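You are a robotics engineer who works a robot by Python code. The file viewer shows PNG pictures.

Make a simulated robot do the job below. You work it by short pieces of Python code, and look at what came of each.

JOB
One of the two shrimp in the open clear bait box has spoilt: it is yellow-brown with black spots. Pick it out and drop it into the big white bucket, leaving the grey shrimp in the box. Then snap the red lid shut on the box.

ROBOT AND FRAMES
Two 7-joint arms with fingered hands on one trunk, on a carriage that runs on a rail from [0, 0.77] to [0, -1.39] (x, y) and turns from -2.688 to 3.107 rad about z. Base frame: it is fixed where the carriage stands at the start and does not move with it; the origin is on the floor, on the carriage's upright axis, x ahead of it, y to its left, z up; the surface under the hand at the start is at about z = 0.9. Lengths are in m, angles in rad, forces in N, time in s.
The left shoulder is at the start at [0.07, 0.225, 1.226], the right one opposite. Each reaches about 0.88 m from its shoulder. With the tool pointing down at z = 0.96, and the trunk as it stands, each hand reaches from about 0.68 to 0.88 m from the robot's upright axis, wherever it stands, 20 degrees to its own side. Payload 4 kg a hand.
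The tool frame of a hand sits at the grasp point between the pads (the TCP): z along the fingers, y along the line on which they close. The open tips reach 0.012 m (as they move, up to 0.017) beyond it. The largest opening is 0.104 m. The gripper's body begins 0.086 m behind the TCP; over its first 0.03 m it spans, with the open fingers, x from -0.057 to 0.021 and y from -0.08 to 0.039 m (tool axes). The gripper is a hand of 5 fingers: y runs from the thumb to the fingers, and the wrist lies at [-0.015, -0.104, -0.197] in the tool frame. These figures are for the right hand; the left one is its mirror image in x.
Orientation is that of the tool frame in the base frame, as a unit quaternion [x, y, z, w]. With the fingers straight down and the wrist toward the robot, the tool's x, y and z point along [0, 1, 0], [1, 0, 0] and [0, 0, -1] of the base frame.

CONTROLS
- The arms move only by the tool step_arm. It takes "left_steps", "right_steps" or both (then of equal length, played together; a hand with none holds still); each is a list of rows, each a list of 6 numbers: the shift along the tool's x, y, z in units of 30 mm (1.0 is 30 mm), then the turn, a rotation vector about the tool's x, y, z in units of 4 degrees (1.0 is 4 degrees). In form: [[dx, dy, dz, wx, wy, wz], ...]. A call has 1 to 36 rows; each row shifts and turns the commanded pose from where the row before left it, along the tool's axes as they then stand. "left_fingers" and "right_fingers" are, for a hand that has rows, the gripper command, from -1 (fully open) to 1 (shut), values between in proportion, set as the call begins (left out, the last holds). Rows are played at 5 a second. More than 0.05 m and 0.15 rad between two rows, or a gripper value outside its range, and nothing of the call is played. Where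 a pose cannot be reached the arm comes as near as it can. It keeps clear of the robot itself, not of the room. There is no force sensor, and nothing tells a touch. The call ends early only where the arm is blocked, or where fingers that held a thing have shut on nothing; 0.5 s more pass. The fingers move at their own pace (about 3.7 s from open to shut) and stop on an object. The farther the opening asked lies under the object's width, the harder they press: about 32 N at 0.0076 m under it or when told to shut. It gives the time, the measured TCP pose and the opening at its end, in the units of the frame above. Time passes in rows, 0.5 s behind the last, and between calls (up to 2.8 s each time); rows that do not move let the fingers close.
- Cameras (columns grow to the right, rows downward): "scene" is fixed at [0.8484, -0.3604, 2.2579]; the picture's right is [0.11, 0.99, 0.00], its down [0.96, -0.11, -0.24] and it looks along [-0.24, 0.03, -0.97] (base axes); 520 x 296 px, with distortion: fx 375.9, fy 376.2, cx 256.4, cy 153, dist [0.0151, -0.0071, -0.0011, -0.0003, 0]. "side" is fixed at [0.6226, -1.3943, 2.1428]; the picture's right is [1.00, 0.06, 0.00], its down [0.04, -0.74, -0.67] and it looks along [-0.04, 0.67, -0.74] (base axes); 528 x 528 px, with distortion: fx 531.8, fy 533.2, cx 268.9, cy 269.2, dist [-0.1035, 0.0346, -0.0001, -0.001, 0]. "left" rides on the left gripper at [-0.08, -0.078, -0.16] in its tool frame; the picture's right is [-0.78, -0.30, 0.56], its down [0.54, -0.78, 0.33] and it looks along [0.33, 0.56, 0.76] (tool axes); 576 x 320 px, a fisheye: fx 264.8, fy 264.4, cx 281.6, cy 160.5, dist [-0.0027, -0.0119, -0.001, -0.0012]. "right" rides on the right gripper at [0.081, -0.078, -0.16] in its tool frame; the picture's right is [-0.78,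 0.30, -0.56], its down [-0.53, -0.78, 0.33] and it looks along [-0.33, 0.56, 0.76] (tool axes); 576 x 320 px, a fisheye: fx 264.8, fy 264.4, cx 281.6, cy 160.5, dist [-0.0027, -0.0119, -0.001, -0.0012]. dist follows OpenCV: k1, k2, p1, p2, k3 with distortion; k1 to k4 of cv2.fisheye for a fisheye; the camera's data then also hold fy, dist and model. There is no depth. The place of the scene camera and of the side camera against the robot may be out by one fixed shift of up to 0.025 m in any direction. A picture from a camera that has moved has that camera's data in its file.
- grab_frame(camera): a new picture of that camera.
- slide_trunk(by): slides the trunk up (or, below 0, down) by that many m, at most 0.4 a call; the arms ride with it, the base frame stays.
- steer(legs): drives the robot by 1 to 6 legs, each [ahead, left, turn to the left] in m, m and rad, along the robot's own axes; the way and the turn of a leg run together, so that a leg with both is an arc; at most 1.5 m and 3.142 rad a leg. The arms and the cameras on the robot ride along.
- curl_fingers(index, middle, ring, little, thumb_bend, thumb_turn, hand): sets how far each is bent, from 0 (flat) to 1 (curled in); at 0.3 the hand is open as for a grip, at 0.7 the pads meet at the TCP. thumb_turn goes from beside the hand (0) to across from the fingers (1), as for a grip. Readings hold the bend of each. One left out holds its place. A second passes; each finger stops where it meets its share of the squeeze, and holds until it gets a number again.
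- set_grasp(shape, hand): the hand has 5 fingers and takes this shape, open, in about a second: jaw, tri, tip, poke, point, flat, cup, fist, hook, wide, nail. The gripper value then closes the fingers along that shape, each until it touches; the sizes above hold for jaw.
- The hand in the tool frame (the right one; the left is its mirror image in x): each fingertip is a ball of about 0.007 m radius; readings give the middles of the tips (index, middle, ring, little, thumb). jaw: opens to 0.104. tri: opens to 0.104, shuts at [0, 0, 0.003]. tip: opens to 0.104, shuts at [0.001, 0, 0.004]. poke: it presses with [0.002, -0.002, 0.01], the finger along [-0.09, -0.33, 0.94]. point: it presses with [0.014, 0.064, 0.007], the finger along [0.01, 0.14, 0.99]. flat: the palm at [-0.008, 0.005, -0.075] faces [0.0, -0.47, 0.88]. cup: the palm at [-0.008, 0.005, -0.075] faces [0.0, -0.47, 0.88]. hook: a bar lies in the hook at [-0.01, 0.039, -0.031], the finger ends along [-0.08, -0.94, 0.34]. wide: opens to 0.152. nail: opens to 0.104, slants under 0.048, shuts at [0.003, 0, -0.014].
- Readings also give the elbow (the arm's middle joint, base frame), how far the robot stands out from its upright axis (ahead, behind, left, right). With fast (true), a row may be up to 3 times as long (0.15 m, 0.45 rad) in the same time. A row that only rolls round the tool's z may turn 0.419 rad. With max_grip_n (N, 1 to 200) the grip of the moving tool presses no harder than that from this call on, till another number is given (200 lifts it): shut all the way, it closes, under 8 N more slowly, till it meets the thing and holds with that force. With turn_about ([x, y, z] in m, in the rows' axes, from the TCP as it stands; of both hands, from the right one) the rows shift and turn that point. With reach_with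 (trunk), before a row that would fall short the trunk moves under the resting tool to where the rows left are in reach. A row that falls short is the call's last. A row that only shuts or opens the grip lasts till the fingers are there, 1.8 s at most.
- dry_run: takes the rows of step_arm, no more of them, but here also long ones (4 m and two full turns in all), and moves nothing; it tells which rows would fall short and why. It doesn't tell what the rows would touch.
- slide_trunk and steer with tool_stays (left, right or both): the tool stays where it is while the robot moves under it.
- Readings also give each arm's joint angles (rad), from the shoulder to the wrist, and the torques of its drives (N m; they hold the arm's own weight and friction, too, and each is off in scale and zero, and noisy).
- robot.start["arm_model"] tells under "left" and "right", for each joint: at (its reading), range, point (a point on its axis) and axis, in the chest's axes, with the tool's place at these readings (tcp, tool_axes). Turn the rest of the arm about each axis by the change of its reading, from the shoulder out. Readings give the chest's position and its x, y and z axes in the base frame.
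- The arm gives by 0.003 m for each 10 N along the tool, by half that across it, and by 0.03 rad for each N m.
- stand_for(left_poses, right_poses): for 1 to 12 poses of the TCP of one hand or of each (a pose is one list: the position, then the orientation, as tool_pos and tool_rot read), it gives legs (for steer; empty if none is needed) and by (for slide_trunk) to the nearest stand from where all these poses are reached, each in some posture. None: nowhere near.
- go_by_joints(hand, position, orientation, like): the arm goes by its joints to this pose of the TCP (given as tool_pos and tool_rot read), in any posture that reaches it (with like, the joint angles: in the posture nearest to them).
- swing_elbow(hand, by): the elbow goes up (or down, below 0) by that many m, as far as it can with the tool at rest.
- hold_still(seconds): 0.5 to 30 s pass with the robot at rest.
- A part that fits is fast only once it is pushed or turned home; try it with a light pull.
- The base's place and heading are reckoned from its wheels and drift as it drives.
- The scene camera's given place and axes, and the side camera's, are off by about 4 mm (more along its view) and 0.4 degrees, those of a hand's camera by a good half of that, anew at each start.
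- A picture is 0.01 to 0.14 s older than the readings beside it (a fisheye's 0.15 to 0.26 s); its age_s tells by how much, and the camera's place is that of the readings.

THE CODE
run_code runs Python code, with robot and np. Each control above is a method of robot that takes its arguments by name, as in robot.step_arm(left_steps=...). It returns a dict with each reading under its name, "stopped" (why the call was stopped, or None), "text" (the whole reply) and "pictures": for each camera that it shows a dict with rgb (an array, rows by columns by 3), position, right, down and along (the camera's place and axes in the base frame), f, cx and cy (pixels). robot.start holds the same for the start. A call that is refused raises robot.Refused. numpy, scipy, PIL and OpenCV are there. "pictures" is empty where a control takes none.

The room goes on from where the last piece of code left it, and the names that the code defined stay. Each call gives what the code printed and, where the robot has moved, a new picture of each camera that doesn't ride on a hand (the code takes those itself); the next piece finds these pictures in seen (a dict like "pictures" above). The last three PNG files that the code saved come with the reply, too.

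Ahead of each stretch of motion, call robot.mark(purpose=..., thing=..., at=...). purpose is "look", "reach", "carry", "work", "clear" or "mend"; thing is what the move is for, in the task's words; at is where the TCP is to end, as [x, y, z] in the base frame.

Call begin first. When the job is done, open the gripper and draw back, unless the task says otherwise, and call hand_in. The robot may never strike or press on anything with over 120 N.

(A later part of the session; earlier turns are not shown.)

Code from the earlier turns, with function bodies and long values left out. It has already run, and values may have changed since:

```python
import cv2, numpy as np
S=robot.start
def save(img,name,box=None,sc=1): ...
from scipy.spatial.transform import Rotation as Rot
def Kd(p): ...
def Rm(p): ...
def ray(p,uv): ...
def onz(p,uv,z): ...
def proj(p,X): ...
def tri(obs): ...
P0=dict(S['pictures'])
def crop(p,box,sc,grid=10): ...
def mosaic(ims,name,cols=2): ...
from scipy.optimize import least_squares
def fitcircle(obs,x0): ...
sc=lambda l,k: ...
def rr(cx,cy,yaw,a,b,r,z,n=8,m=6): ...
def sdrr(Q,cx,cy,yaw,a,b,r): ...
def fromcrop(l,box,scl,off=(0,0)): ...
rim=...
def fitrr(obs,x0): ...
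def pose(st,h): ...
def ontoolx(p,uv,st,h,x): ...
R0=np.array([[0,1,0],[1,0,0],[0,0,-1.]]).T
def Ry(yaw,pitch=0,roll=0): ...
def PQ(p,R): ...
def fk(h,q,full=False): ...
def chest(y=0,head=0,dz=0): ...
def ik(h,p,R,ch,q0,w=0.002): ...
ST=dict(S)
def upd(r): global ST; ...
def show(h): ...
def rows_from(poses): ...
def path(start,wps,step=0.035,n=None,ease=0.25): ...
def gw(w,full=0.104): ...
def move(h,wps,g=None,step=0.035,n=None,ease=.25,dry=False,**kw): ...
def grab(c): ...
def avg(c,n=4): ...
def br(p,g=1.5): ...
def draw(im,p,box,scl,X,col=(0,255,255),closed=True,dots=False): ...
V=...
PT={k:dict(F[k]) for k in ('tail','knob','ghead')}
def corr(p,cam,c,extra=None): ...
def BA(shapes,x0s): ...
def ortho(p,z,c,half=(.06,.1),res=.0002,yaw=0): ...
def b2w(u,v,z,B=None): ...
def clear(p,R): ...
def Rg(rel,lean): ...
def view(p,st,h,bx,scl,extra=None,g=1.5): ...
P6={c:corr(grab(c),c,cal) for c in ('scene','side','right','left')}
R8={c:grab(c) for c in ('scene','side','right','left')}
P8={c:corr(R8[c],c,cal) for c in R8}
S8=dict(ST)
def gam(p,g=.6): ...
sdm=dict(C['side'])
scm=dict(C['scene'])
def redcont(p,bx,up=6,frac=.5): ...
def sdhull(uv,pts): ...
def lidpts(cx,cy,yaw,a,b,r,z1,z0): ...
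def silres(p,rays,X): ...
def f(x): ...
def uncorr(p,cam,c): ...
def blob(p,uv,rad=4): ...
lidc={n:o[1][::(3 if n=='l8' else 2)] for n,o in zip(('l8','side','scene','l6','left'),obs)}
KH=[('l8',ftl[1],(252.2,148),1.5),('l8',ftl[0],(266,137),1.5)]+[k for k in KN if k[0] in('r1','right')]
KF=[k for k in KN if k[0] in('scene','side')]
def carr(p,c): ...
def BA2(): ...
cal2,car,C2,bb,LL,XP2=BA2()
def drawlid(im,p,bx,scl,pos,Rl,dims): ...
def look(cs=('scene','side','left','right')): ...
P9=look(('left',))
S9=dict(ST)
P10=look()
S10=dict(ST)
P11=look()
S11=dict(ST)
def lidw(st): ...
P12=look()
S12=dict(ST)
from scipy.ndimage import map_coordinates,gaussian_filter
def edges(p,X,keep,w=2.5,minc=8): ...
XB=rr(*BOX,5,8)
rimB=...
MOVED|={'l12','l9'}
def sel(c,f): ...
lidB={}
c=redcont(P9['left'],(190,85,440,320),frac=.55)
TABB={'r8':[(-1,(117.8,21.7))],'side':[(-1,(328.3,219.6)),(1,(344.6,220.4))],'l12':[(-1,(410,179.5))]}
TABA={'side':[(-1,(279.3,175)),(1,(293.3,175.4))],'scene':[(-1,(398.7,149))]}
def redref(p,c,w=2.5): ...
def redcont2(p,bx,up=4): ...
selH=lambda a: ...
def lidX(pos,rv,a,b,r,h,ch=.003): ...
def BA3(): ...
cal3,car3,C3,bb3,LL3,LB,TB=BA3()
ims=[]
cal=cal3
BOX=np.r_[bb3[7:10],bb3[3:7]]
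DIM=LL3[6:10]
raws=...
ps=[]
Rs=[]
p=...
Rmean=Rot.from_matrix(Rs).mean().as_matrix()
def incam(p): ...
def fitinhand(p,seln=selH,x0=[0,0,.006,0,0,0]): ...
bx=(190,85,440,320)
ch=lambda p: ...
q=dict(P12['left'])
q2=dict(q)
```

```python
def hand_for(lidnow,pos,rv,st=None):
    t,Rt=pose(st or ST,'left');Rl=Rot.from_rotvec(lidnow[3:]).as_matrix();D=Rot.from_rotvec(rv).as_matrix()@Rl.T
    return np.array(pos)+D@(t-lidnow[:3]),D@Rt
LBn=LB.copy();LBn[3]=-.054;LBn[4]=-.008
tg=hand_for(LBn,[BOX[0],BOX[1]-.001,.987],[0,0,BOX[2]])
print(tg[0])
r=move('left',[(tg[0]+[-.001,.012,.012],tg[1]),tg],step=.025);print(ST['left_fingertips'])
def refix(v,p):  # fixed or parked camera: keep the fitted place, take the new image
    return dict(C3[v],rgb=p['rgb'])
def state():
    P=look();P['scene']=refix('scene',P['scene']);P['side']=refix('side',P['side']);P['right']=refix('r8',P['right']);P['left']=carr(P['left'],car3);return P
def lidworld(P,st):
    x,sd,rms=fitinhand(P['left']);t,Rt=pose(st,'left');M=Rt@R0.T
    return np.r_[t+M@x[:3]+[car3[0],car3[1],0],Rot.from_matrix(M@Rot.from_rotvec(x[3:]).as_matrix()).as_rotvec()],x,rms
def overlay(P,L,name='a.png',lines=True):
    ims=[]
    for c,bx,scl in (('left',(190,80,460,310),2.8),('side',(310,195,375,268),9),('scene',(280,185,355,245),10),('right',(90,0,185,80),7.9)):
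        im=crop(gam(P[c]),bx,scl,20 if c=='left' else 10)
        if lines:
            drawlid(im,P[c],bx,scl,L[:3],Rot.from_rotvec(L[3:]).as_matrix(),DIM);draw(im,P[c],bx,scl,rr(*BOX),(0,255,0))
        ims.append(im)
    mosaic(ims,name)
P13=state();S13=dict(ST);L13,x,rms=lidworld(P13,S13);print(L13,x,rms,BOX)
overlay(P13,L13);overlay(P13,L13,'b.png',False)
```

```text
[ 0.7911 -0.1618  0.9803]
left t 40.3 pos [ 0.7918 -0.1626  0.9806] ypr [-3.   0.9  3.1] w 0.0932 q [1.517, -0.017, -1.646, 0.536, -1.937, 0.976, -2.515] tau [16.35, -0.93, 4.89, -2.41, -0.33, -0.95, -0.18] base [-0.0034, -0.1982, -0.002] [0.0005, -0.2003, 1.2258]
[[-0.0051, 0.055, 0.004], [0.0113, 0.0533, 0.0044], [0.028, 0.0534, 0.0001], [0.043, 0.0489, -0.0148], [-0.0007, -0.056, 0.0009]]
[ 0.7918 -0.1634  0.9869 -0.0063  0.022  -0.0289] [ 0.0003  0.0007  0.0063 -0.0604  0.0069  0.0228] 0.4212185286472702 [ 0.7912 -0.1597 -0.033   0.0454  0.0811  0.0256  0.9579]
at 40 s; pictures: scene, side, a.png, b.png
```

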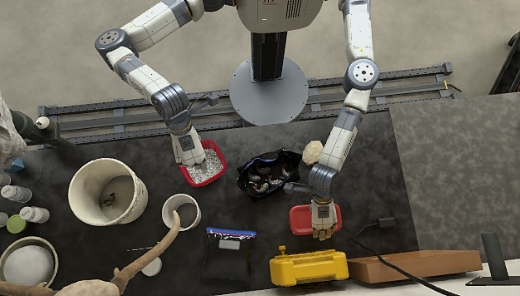

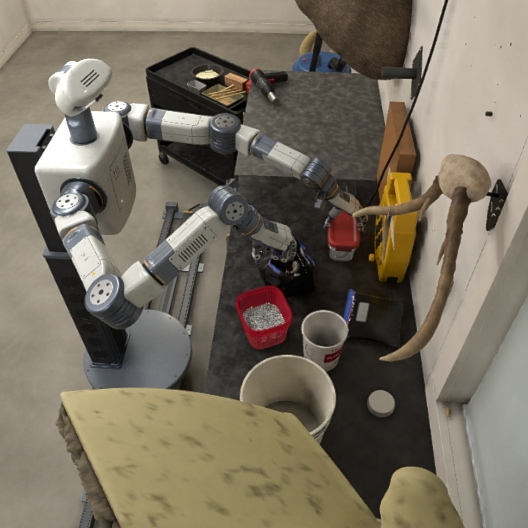

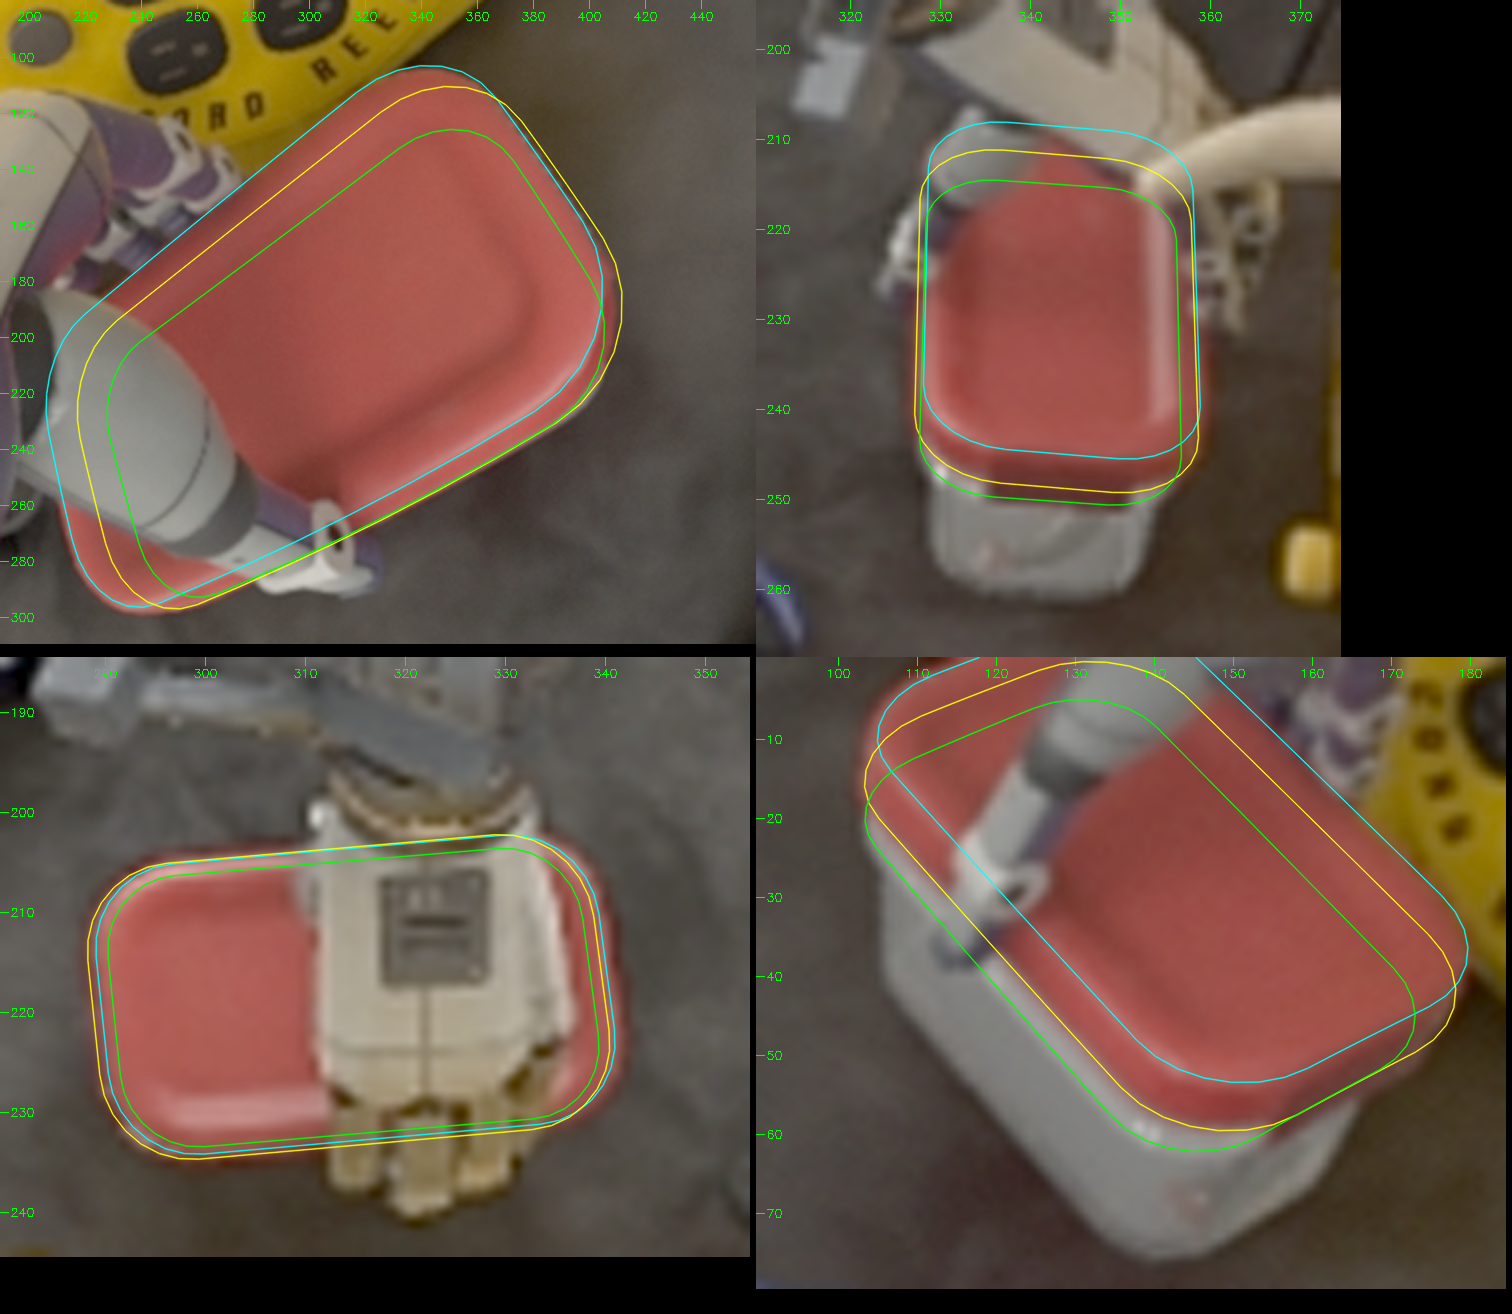

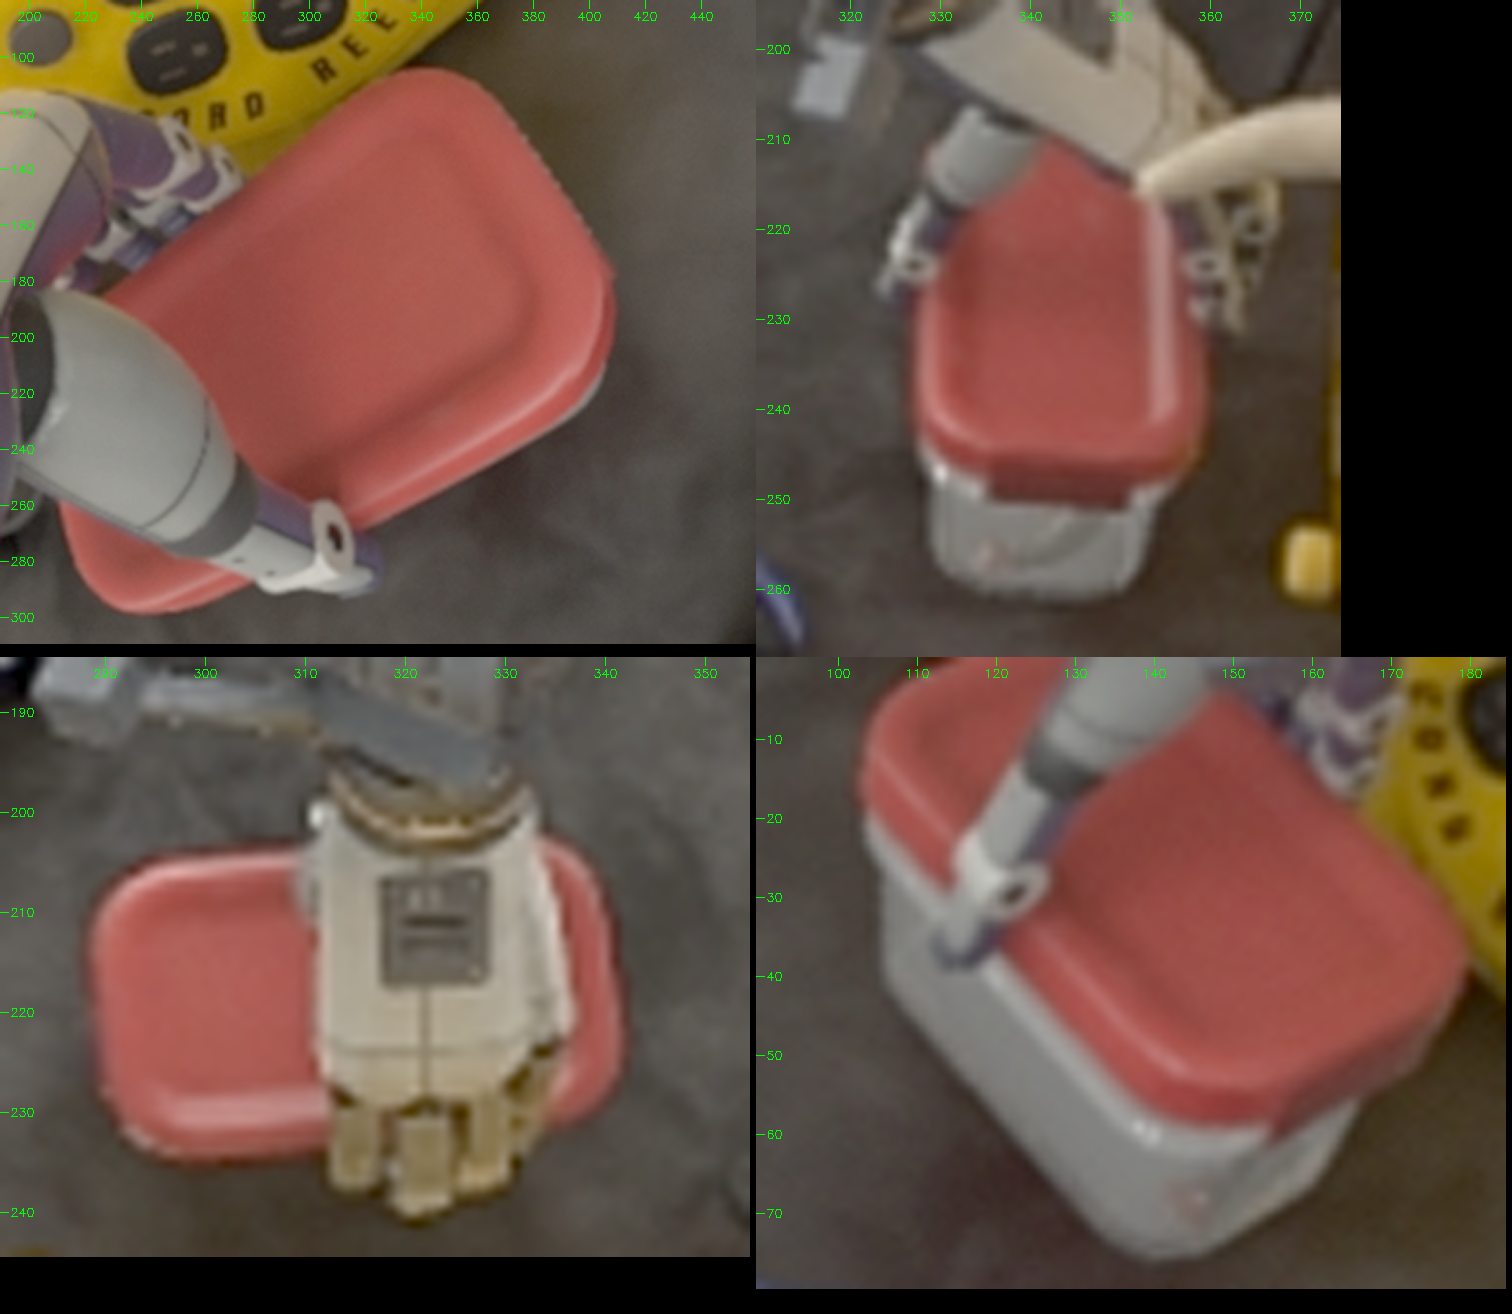

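```python
def fitext(P,L0,sels,prior=(.002,.002,.0015,.012,.012,.008),tabs={}):
    ob=[]
    for c,bx in (('side',(310,195,375,268)),('scene',(280,185,355,245)),('right',(90,0,185,80))):
        p=P[c];k=sel(redcont2(p,bx),sels[c]);k=k[np.abs(silres(p,ray(p,k),lidX(L0[:3],L0[3:],*DIM)))<2.2];k=redref(p,k,1.5);ob.append((p,ray(p,k)))
    def f(x):
        X=lidX(x[:3],x[3:],*DIM);r=[silres(p,ry,X)/.5 for p,ry in ob]+[(x-L0)/prior]
        for c,ls in tabs.items():
            for sg,uv in ls: r.append((proj(P[c],x[:3]+Rot.from_rotvec(x[3:]).apply([sg*TB[0],-DIM[1]-TB[1],-TB[2]]))[0]-uv)/.5)
        return np.concatenate(r)
    s=least_squares(f,L0,loss='soft_l1',x_scale='jac')
    print('lid',s.x,'sd',np.sqrt(np.diag(np.linalg.inv(s.jac.T@s.jac))),'rms',np.sqrt(np.mean(s.fun**2)),[len(o[1]) for o in ob]);print('rel to box',s.x[:2]-BOX[:2],s.x[2]-BOX[6],s.x[5]-BOX[2]);return s.x
sels={'side':lambda a:a[1]>233 and not(333<a[0]<353),'scene':lambda a:(a[0]<308 and not(a[0]<292 and 210<a[1]<230)) or a[0]>336,'right':lambda a:(a[0]<112 and a[1]>2) or (126<a[0]<153 and a[1]>38) or (a[0]>168 and a[1]<42)}
E13=fitext(P13,L13,sels,tabs={'side':[(-1,(335.2,250.3)),(1,(351.2,251.2))],'right':[(-1,(154.5,61.7))]})
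```

```text
lid [ 0.7918 -0.1618  0.987  -0.0011  0.0131 -0.0255] sd [0.0002 0.0003 0.0004 0.0048 0.0065 0.0038] rms 0.582244803397066 [32, 66, 77]
rel to box [ 0.0006 -0.0021] 0.02908702675019159 0.007498669521217589
at 40 s; pictures: none, as the robot has not moved
```

```python
rv=[0,0.002,BOX[2]+.001]
w1=hand_for(E13,[BOX[0],BOX[1]-.0005,.976],rv);w2=hand_for(E13,[BOX[0],BOX[1]-.0003,.963],rv)
robot.mark(purpose='carry',thing='red lid',at=[float(a) for a in w2[0]])
print(w2[0])
r=move('left',[w1,w2],n=7);print(ST['left_fingertips'])
P14=state();S14=dict(ST);L14,x,rms=lidworld(P14,S14);print(L14,x,rms)
sels['side']=lambda a:a[1]>237 and not(333<a[0]<353)
sels['right']=lambda a:(a[0]<109 and a[1]>2) or (125<a[0]<150 and a[1]>48) or (a[0]>167 and a[1]<48)
E14=fitext(P14,L14,sels)
overlay(P14,E14);overlay(P14,E14,'b.png',False)
```

```text
[ 0.7912 -0.1608  0.9566]
left t 42.1 pos [ 0.7913 -0.1595  0.9615] ypr [-2.8 -0.1  2.9] w 0.0932 q [1.485, -0.012, -1.662, 0.543, -1.96, 0.93, -2.487] tau [14.27, -1.35, 3.51, -1.85, -0.16, -0.53, -0.14] base [-0.0034, -0.1982, -0.002] [-0.0011, -0.1994, 1.2273]
[[-0.0051, 0.055, 0.004], [0.0113, 0.0533, 0.0044], [0.028, 0.0534, 0.0001], [0.043, 0.0489, -0.0148], [-0.0003, -0.056, 0.0015]]
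[ 0.7911 -0.1599  0.9682 -0.0113 -0.0087 -0.0313] [ 0.0001  0.0011  0.0066 -0.062  -0.0069  0.017 ] 0.39777883949405746
lid [ 0.7923 -0.1601  0.9675 -0.0118 -0.0079 -0.04  ] sd [0.0002 0.0003 0.0004 0.0051 0.0071 0.0042] rms 0.5957552832978671 [33, 64, 70]
rel to box [ 0.0011 -0.0004] 0.009593442064727675 -0.007065542612164716
at 42 s; pictures: scene, side, a.png, b.png
```

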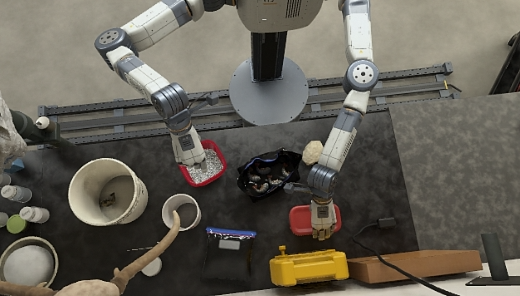

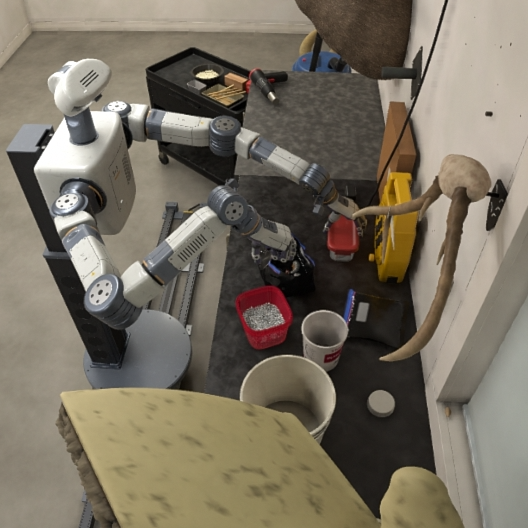

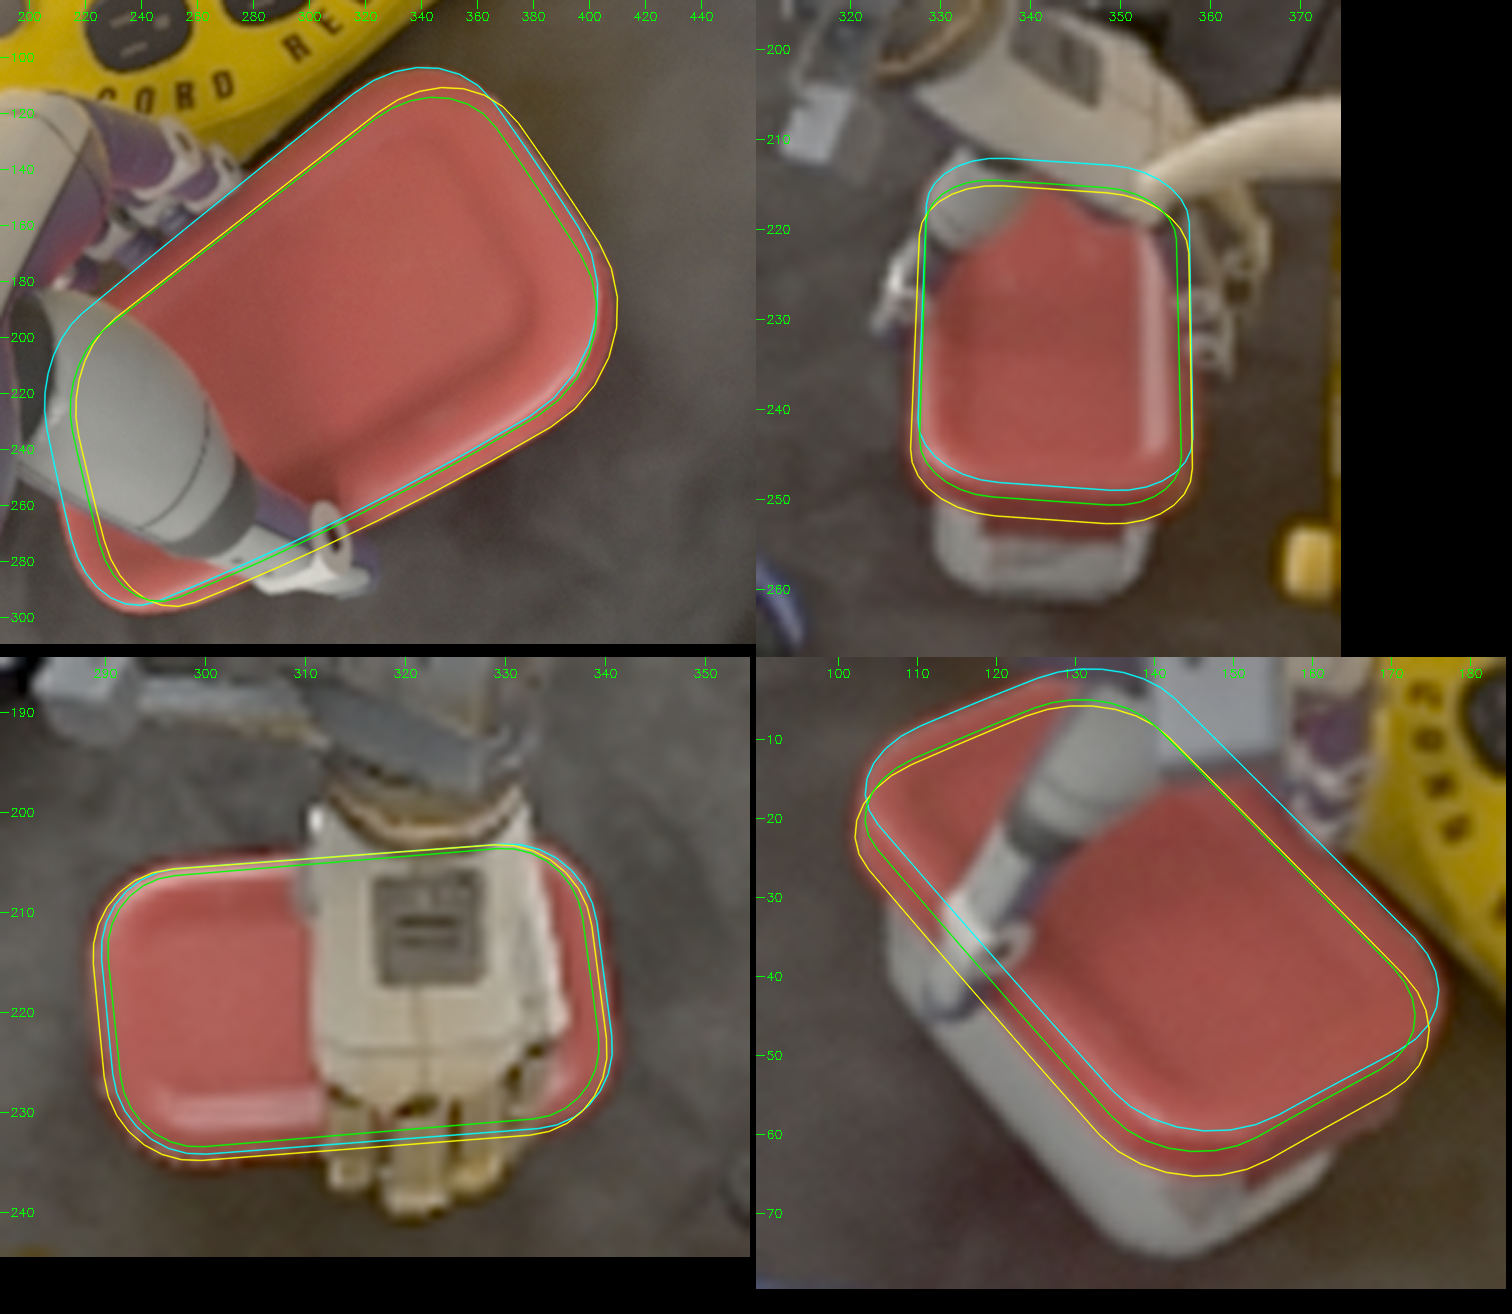

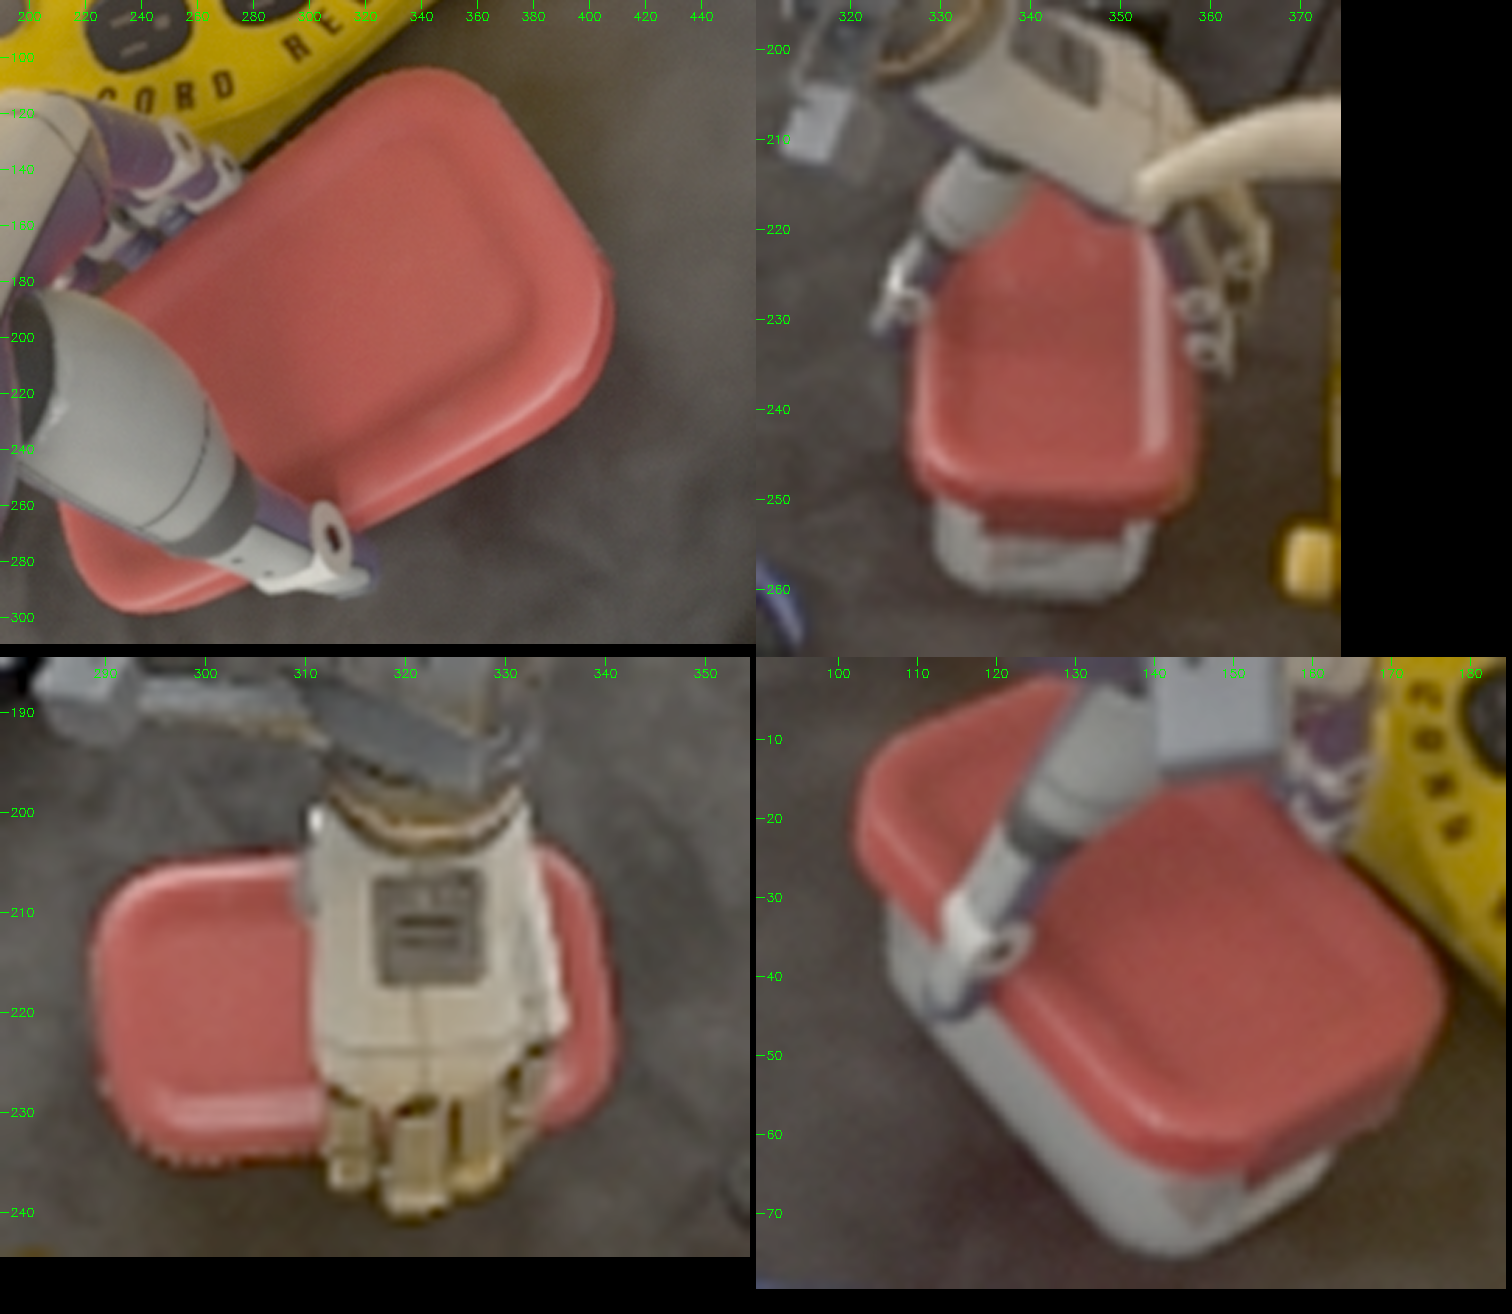

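```python
robot.mark(purpose='work',thing='red lid',at=[.7912,-.160,.955])
def rel(h,d,n,hold=0,**kw):
    p,R=pose(ST,h);row=[float(a) for a in R.T@np.array(d)/n/.03]+[0,0,0]
    r=upd(robot.step_arm(**{h+'_steps':[row]*n+[[0]*6]*hold},**kw));show(h);return r
r=rel('left',[0,0,-.010],4,left_fingers=gw(.08,.152),max_grip_n=28);print(ST['left_fingertips'],r['text'][:300])
P15=state();S15=dict(ST);L15,x,rms=lidworld(P15,S15);print(L15,x,rms)
E15=fitext(P15,L15,sels)
overlay(P15,E15,'b.png',False)
```

```text
left t 43.2 pos [ 0.792  -0.1603  0.9592] ypr [-2.9 -0.4  3.1] w 0.098 q [1.48, -0.019, -1.663, 0.529, -1.963, 0.92, -2.489] tau [8.54, -0.93, 2.17, -1.81, 0.35, 0.3, -0.28] base [-0.0034, -0.1982, -0.002] [-0.0047, -0.1993, 1.2252]
[[-0.0061, 0.051, 0.0043], [0.0113, 0.0522, 0.0034], [0.0287, 0.0528, 0.0005], [0.0425, 0.0477, -0.0145], [0.0012, -0.0561, 0.002]] time: 43.2
left_tool_pos: [0.792, -0.1603, 0.9592]
left_tool_rot: [0.725, 0.689, 0.022, -0.016]
left_width: 0.098
left_shape: wide
left_bend: [0.35, 0.35, 0.35, 0.42, 0.34, 0.98]
left_fingertips: [[-0.0061, 0.051, 0.0043], [0.0113, 0.0522, 0.0034], [0.0287, 0.0528, 0.0005], [0.0425, 0.0477, -0.0145]
[ 0.7917 -0.16    0.9667 -0.0097 -0.0172 -0.0395] [ 0.      0.0018  0.0074 -0.0631 -0.01    0.0119] 0.3983327173909255
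lid [ 0.7921 -0.1603  0.9663 -0.0188 -0.0146 -0.0496] sd [0.0002 0.0003 0.0004 0.0058 0.0075 0.0044] rms 0.8441069830817022 [32, 64, 70]
rel to box [ 0.0009 -0.0005] 0.008416084124122869 -0.016581300834607737
at 43 s; pictures: scene, side, b.png
```

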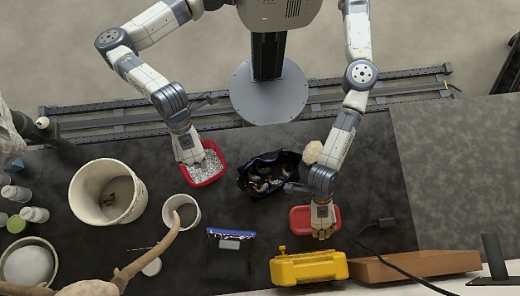

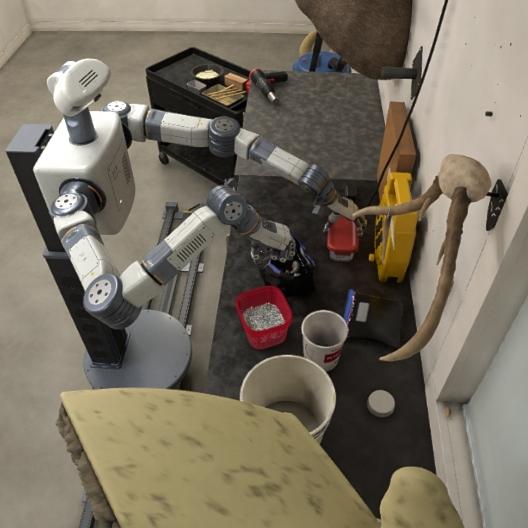

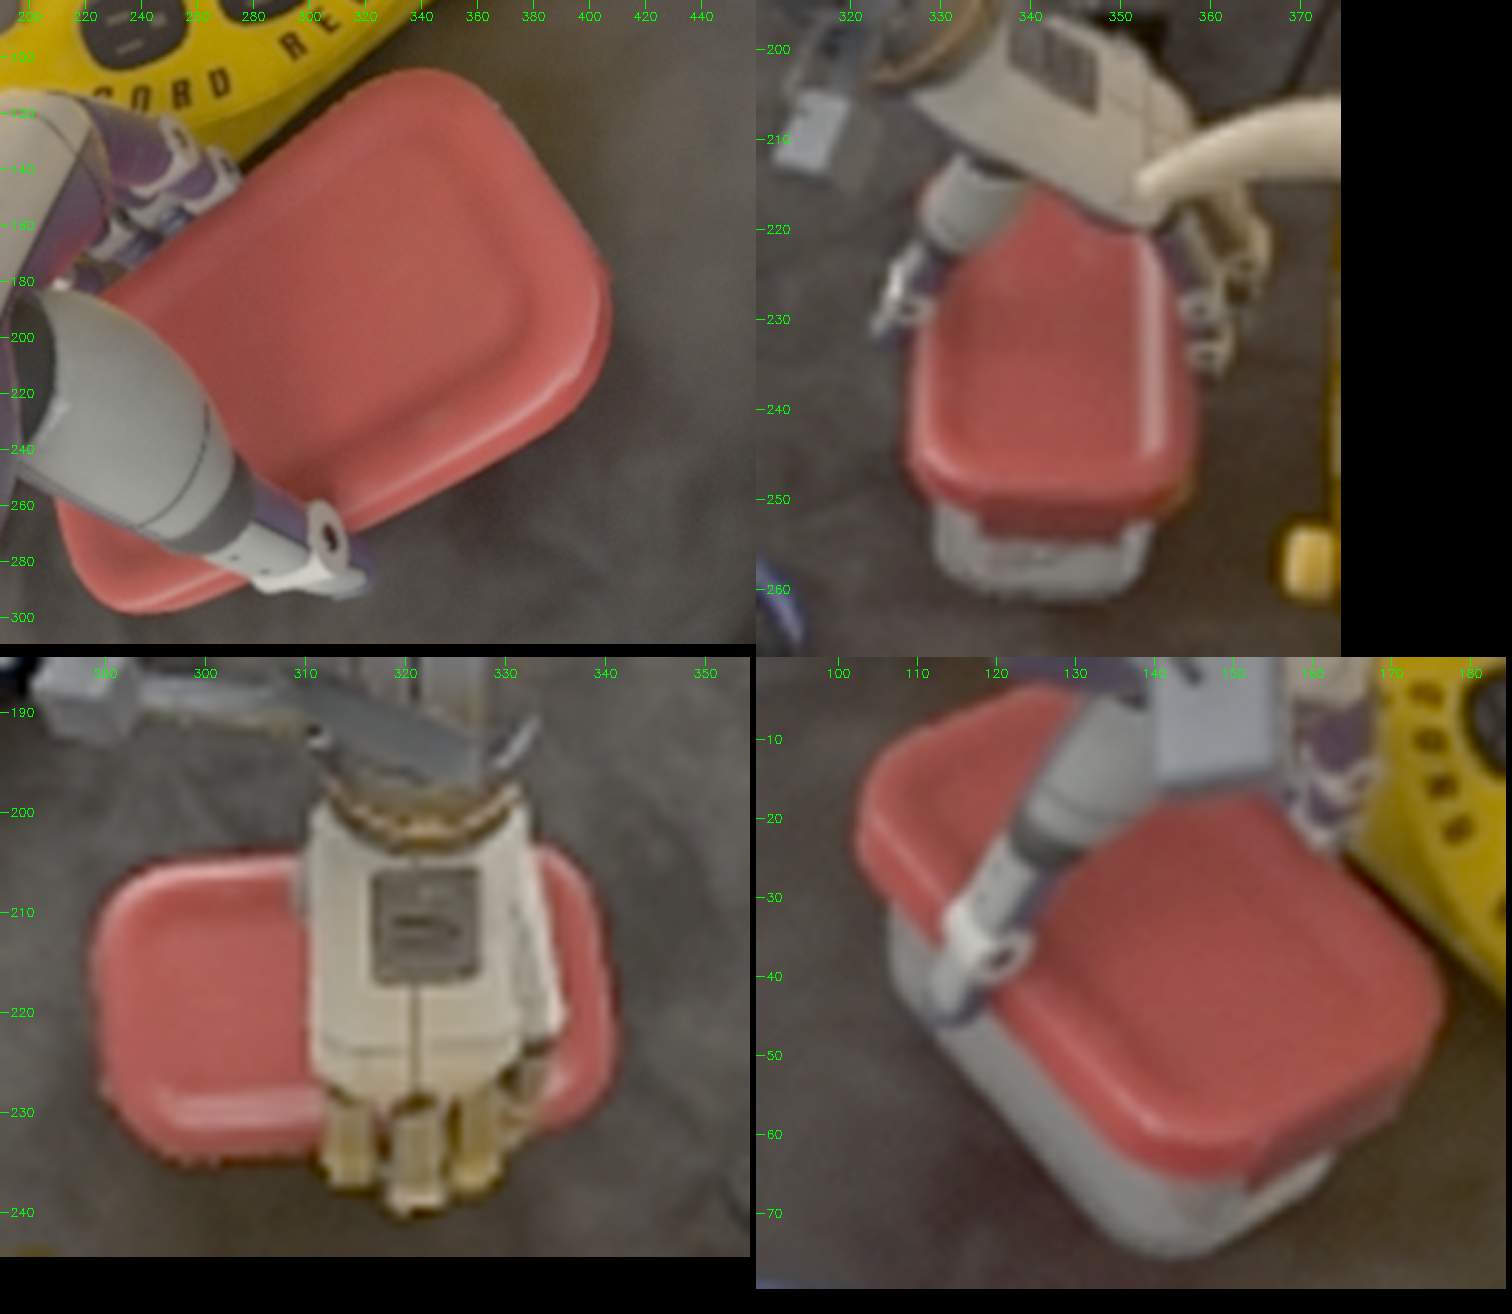

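```python
def fz(st,ref=S13,h='left'):
    q=np.array(st[h+'_joint angles']);J=np.array([(fk(h,q+1e-4*np.eye(7)[i])[0]-fk(h,q)[0])/1e-4 for i in range(7)])
    d=np.array(ref[h+'_joint torques'])-np.array(st[h+'_joint torques']);w=1/np.array([1,1,.6,.6,.2,.2,.2])
    return np.linalg.lstsq(J*w[:,None],d*w,rcond=None)[0],d/J[:,2]
print(fz(S14),fz(S15))
r=rel('left',[0,0,-.017],5);print(ST['left_fingertips']);print(fz(ST))
P16=state();S16=dict(ST);L16,x,rms=lidworld(P16,S16);print(L16,x,rms)
E16=fitext(P16,L16,sels)
overlay(P16,E16,'b.png',False)
```

```text
(array([ 0.9446, -0.076 ,  3.1749]), array([  2.8781, -26.485 ,   7.8561,  26.1419,   3.6771,   5.0549,  -5.5712])) (array([ 2.1268, -0.4105, 10.7184]), array([10.7828, -0.    , 15.9287, 27.944 , 14.7119, 14.887 , 13.8314]))
left t 44.4 pos [ 0.7917 -0.1609  0.9562] ypr [-3.  -1.2  3.1] w 0.0977 q [1.47, -0.028, -1.665, 0.508, -1.967, 0.899, -2.494] tau [-1.05, -2.12, -0.26, -1.32, 1.1, 1.52, -0.42] base [-0.0034, -0.1982, -0.002] [-0.0066, -0.2, 1.2252]
[[-0.0051, 0.0524, 0.0041], [0.0113, 0.0522, 0.0034], [0.0287, 0.0528, 0.0005], [0.0425, 0.0477, -0.0145], [0.0004, -0.0569, 0.0023]]
(array([ 3.1539,  0.1454, 23.7921]), array([ 23.9336, -63.7886,  31.4027,  50.9252,  31.2813,  28.7593,  32.5348]))
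[ 0.7913 -0.1605  0.9658 -0.008  -0.0121 -0.038 ] [ 0.0001  0.002   0.0095 -0.0618  0.0093  0.0148] 0.3997861871349459
lid [ 0.7932 -0.1614  0.9667 -0.0186 -0.0042 -0.0626] sd [0.0003 0.0004 0.0005 0.0074 0.0079 0.0054] rms 0.9079796543499867 [32, 63, 70]
rel to box [ 0.002  -0.0016] 0.008772313687851252 -0.029610920446784088
at 44 s; pictures: scene, side, b.png
```

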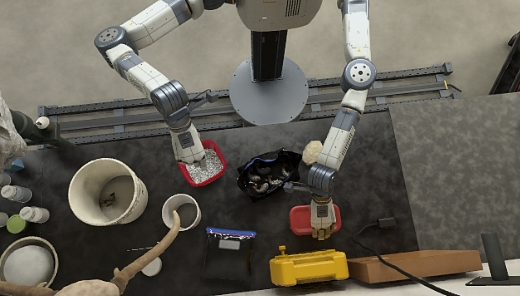

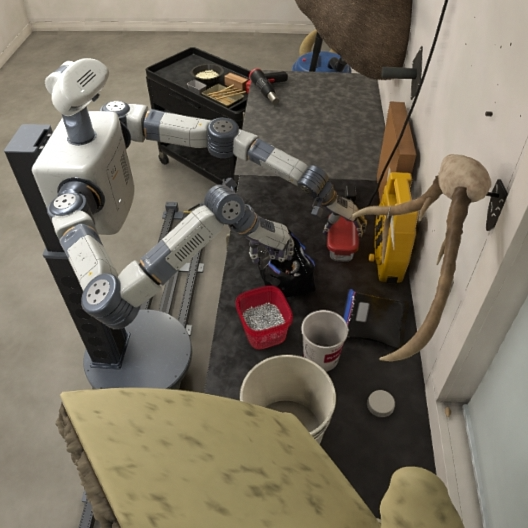

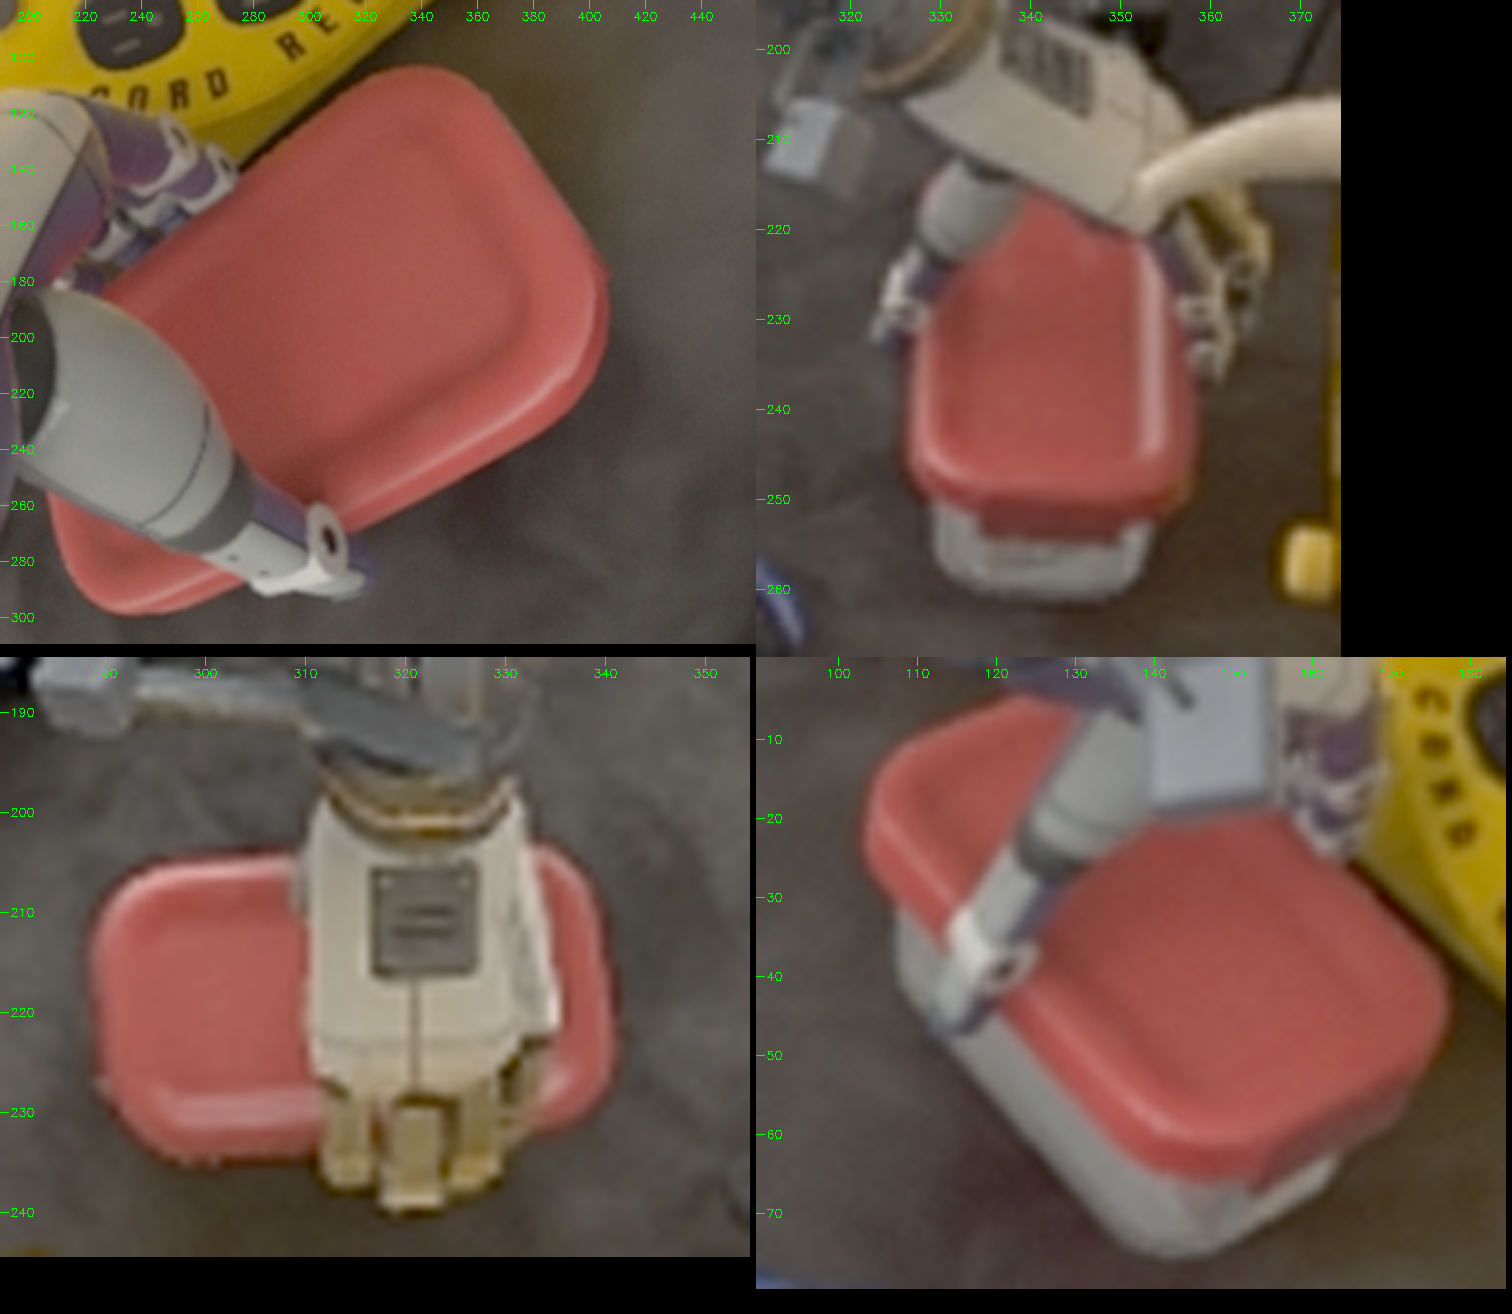

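```python
def tabedge(p):
    a=p['rgb'].astype(float);out=[]
    for c0,c1,r0,r1,chn in ((337,348,251,259,1),(330,333,248,256,1)):
        v=a[r0:r1,c0:c1,chn].mean(1);i=np.argmin(v);lo=v[i];hi=v[i:].max();h=(lo+hi)/2
        j=i+np.argmax(v[i:]>h);out.append(r0+j-1+(h-v[j-1])/(v[j]-v[j-1]))
    v=a[245:254,337:348,0].mean(1);h=(v[0]+v.min())/2;j=np.argmax(v<h);out.append(245+j-1+(h-v[j-1])/(v[j]-v[j-1]))
    v=a[257:266,337:348,1].mean(1);h=(v[:3].mean()+v[-2:].mean())/2;j=np.argmax(v<h);out.append(257+j-1+(h-v[j-1])/(v[j]-v[j-1]))
    return np.array(out)
for P in (P14,P15,P16): print(tabedge(P['side']))
print(proj(C3['side'],[[.79,-.245,.96],[.79,-.245,.959]]))
mosaic([crop(gam(P['side']),(318,228,368,268),10) for P in (P14,P15,P16)]+[crop(gam(P['right']),(125,35,185,80),8.3) for P in (P14,P15,P16)],'a.png',3)
```

```text
[254.7329 250.3944 249.4839 260.2383]
[255.0558 250.6791 249.7055 260.1789]
[255.0714 250.6667 249.7804 260.218 ]
[[342.7141 250.6323]
 [342.6811 250.8586]]
at 44 s; pictures: a.png
```

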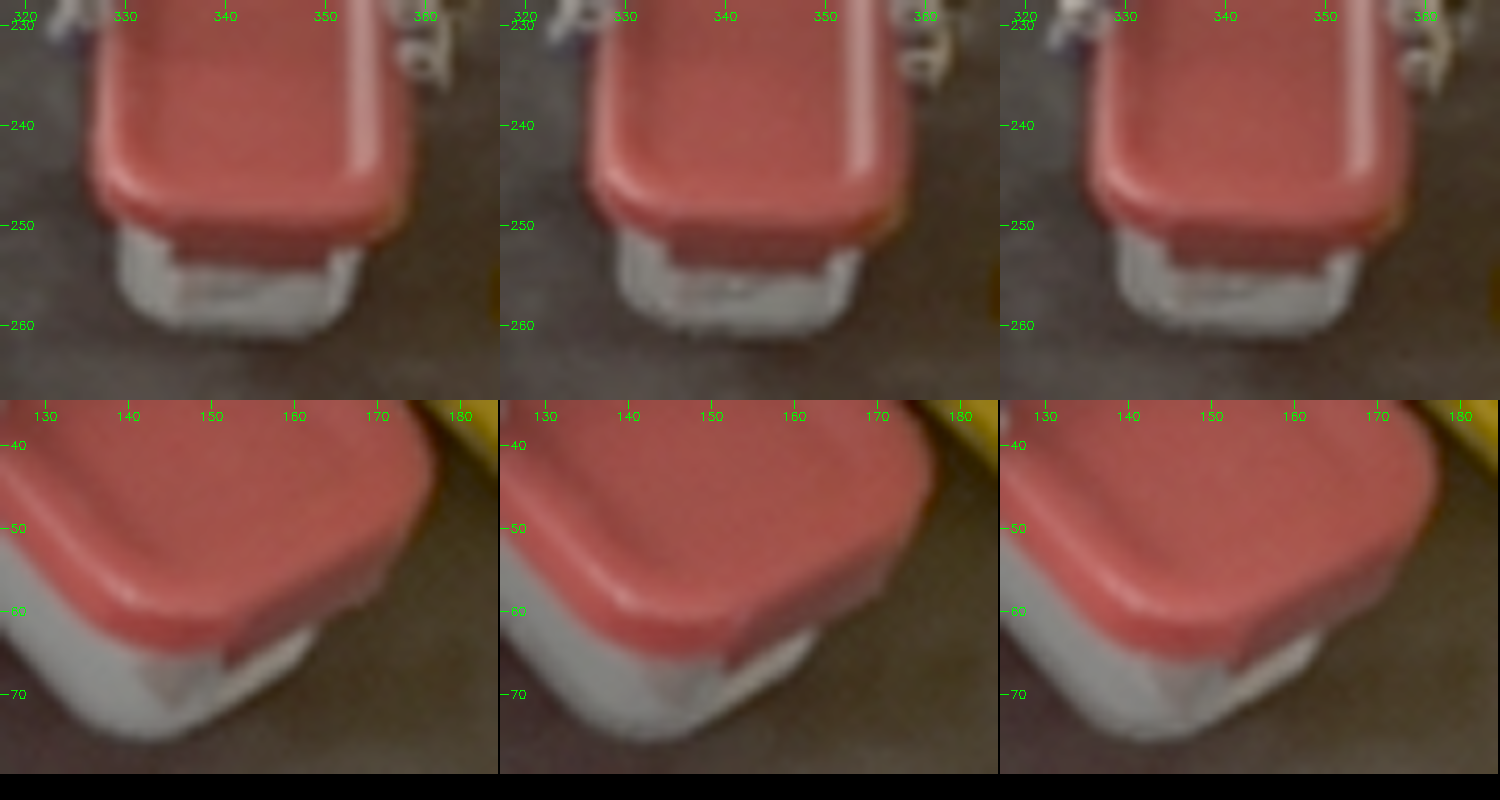

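```python
r=rel('left',[0,0,-.022],5,left_fingers=gw(.075,.152),max_grip_n=32);print(ST['left_fingertips']);print(fz(ST))
P17=state();S17=dict(ST);L17,x,rms=lidworld(P17,S17);print(L17,x,rms);print(tabedge(P17['side']))
overlay(P17,L17,'b.png',False)
```

```text
STOPPED stopped in row 5 (left hand): the arm was blocked; the commanded pose is now the measured one
left t 45.9 pos [ 0.7996 -0.1614  0.9553] ypr [-3.  -1.7  3.1] w 0.0975 q [1.473, -0.042, -1.669, 0.482, -1.965, 0.885, -2.503] tau [9.67, -2.0, 2.67, -1.18, 0.31, 0.52, -0.27] base [-0.0034, -0.1982, -0.002] [-0.0021, -0.1988, 1.2249]
[[-0.0049, 0.0527, 0.0029], [0.0105, 0.0522, 0.0032], [0.0284, 0.0531, 0.0021], [0.0425, 0.0477, -0.0145], [0.0006, -0.0538, 0.0028]]
(array([ 4.8099, -0.4584,  7.8952]), array([  9.1321, -58.7746,  14.3547,  50.3063,  13.8537,  16.6336,  12.0628]))
[ 0.8005 -0.1615  0.9662 -0.0109 -0.008  -0.0356] [ 0.0015  0.0017  0.0108 -0.0649  0.0219  0.0171] 0.34955107175673367
[255.2303 252.     250.2794 260.611 ]
at 46 s; pictures: scene, side, b.png
```

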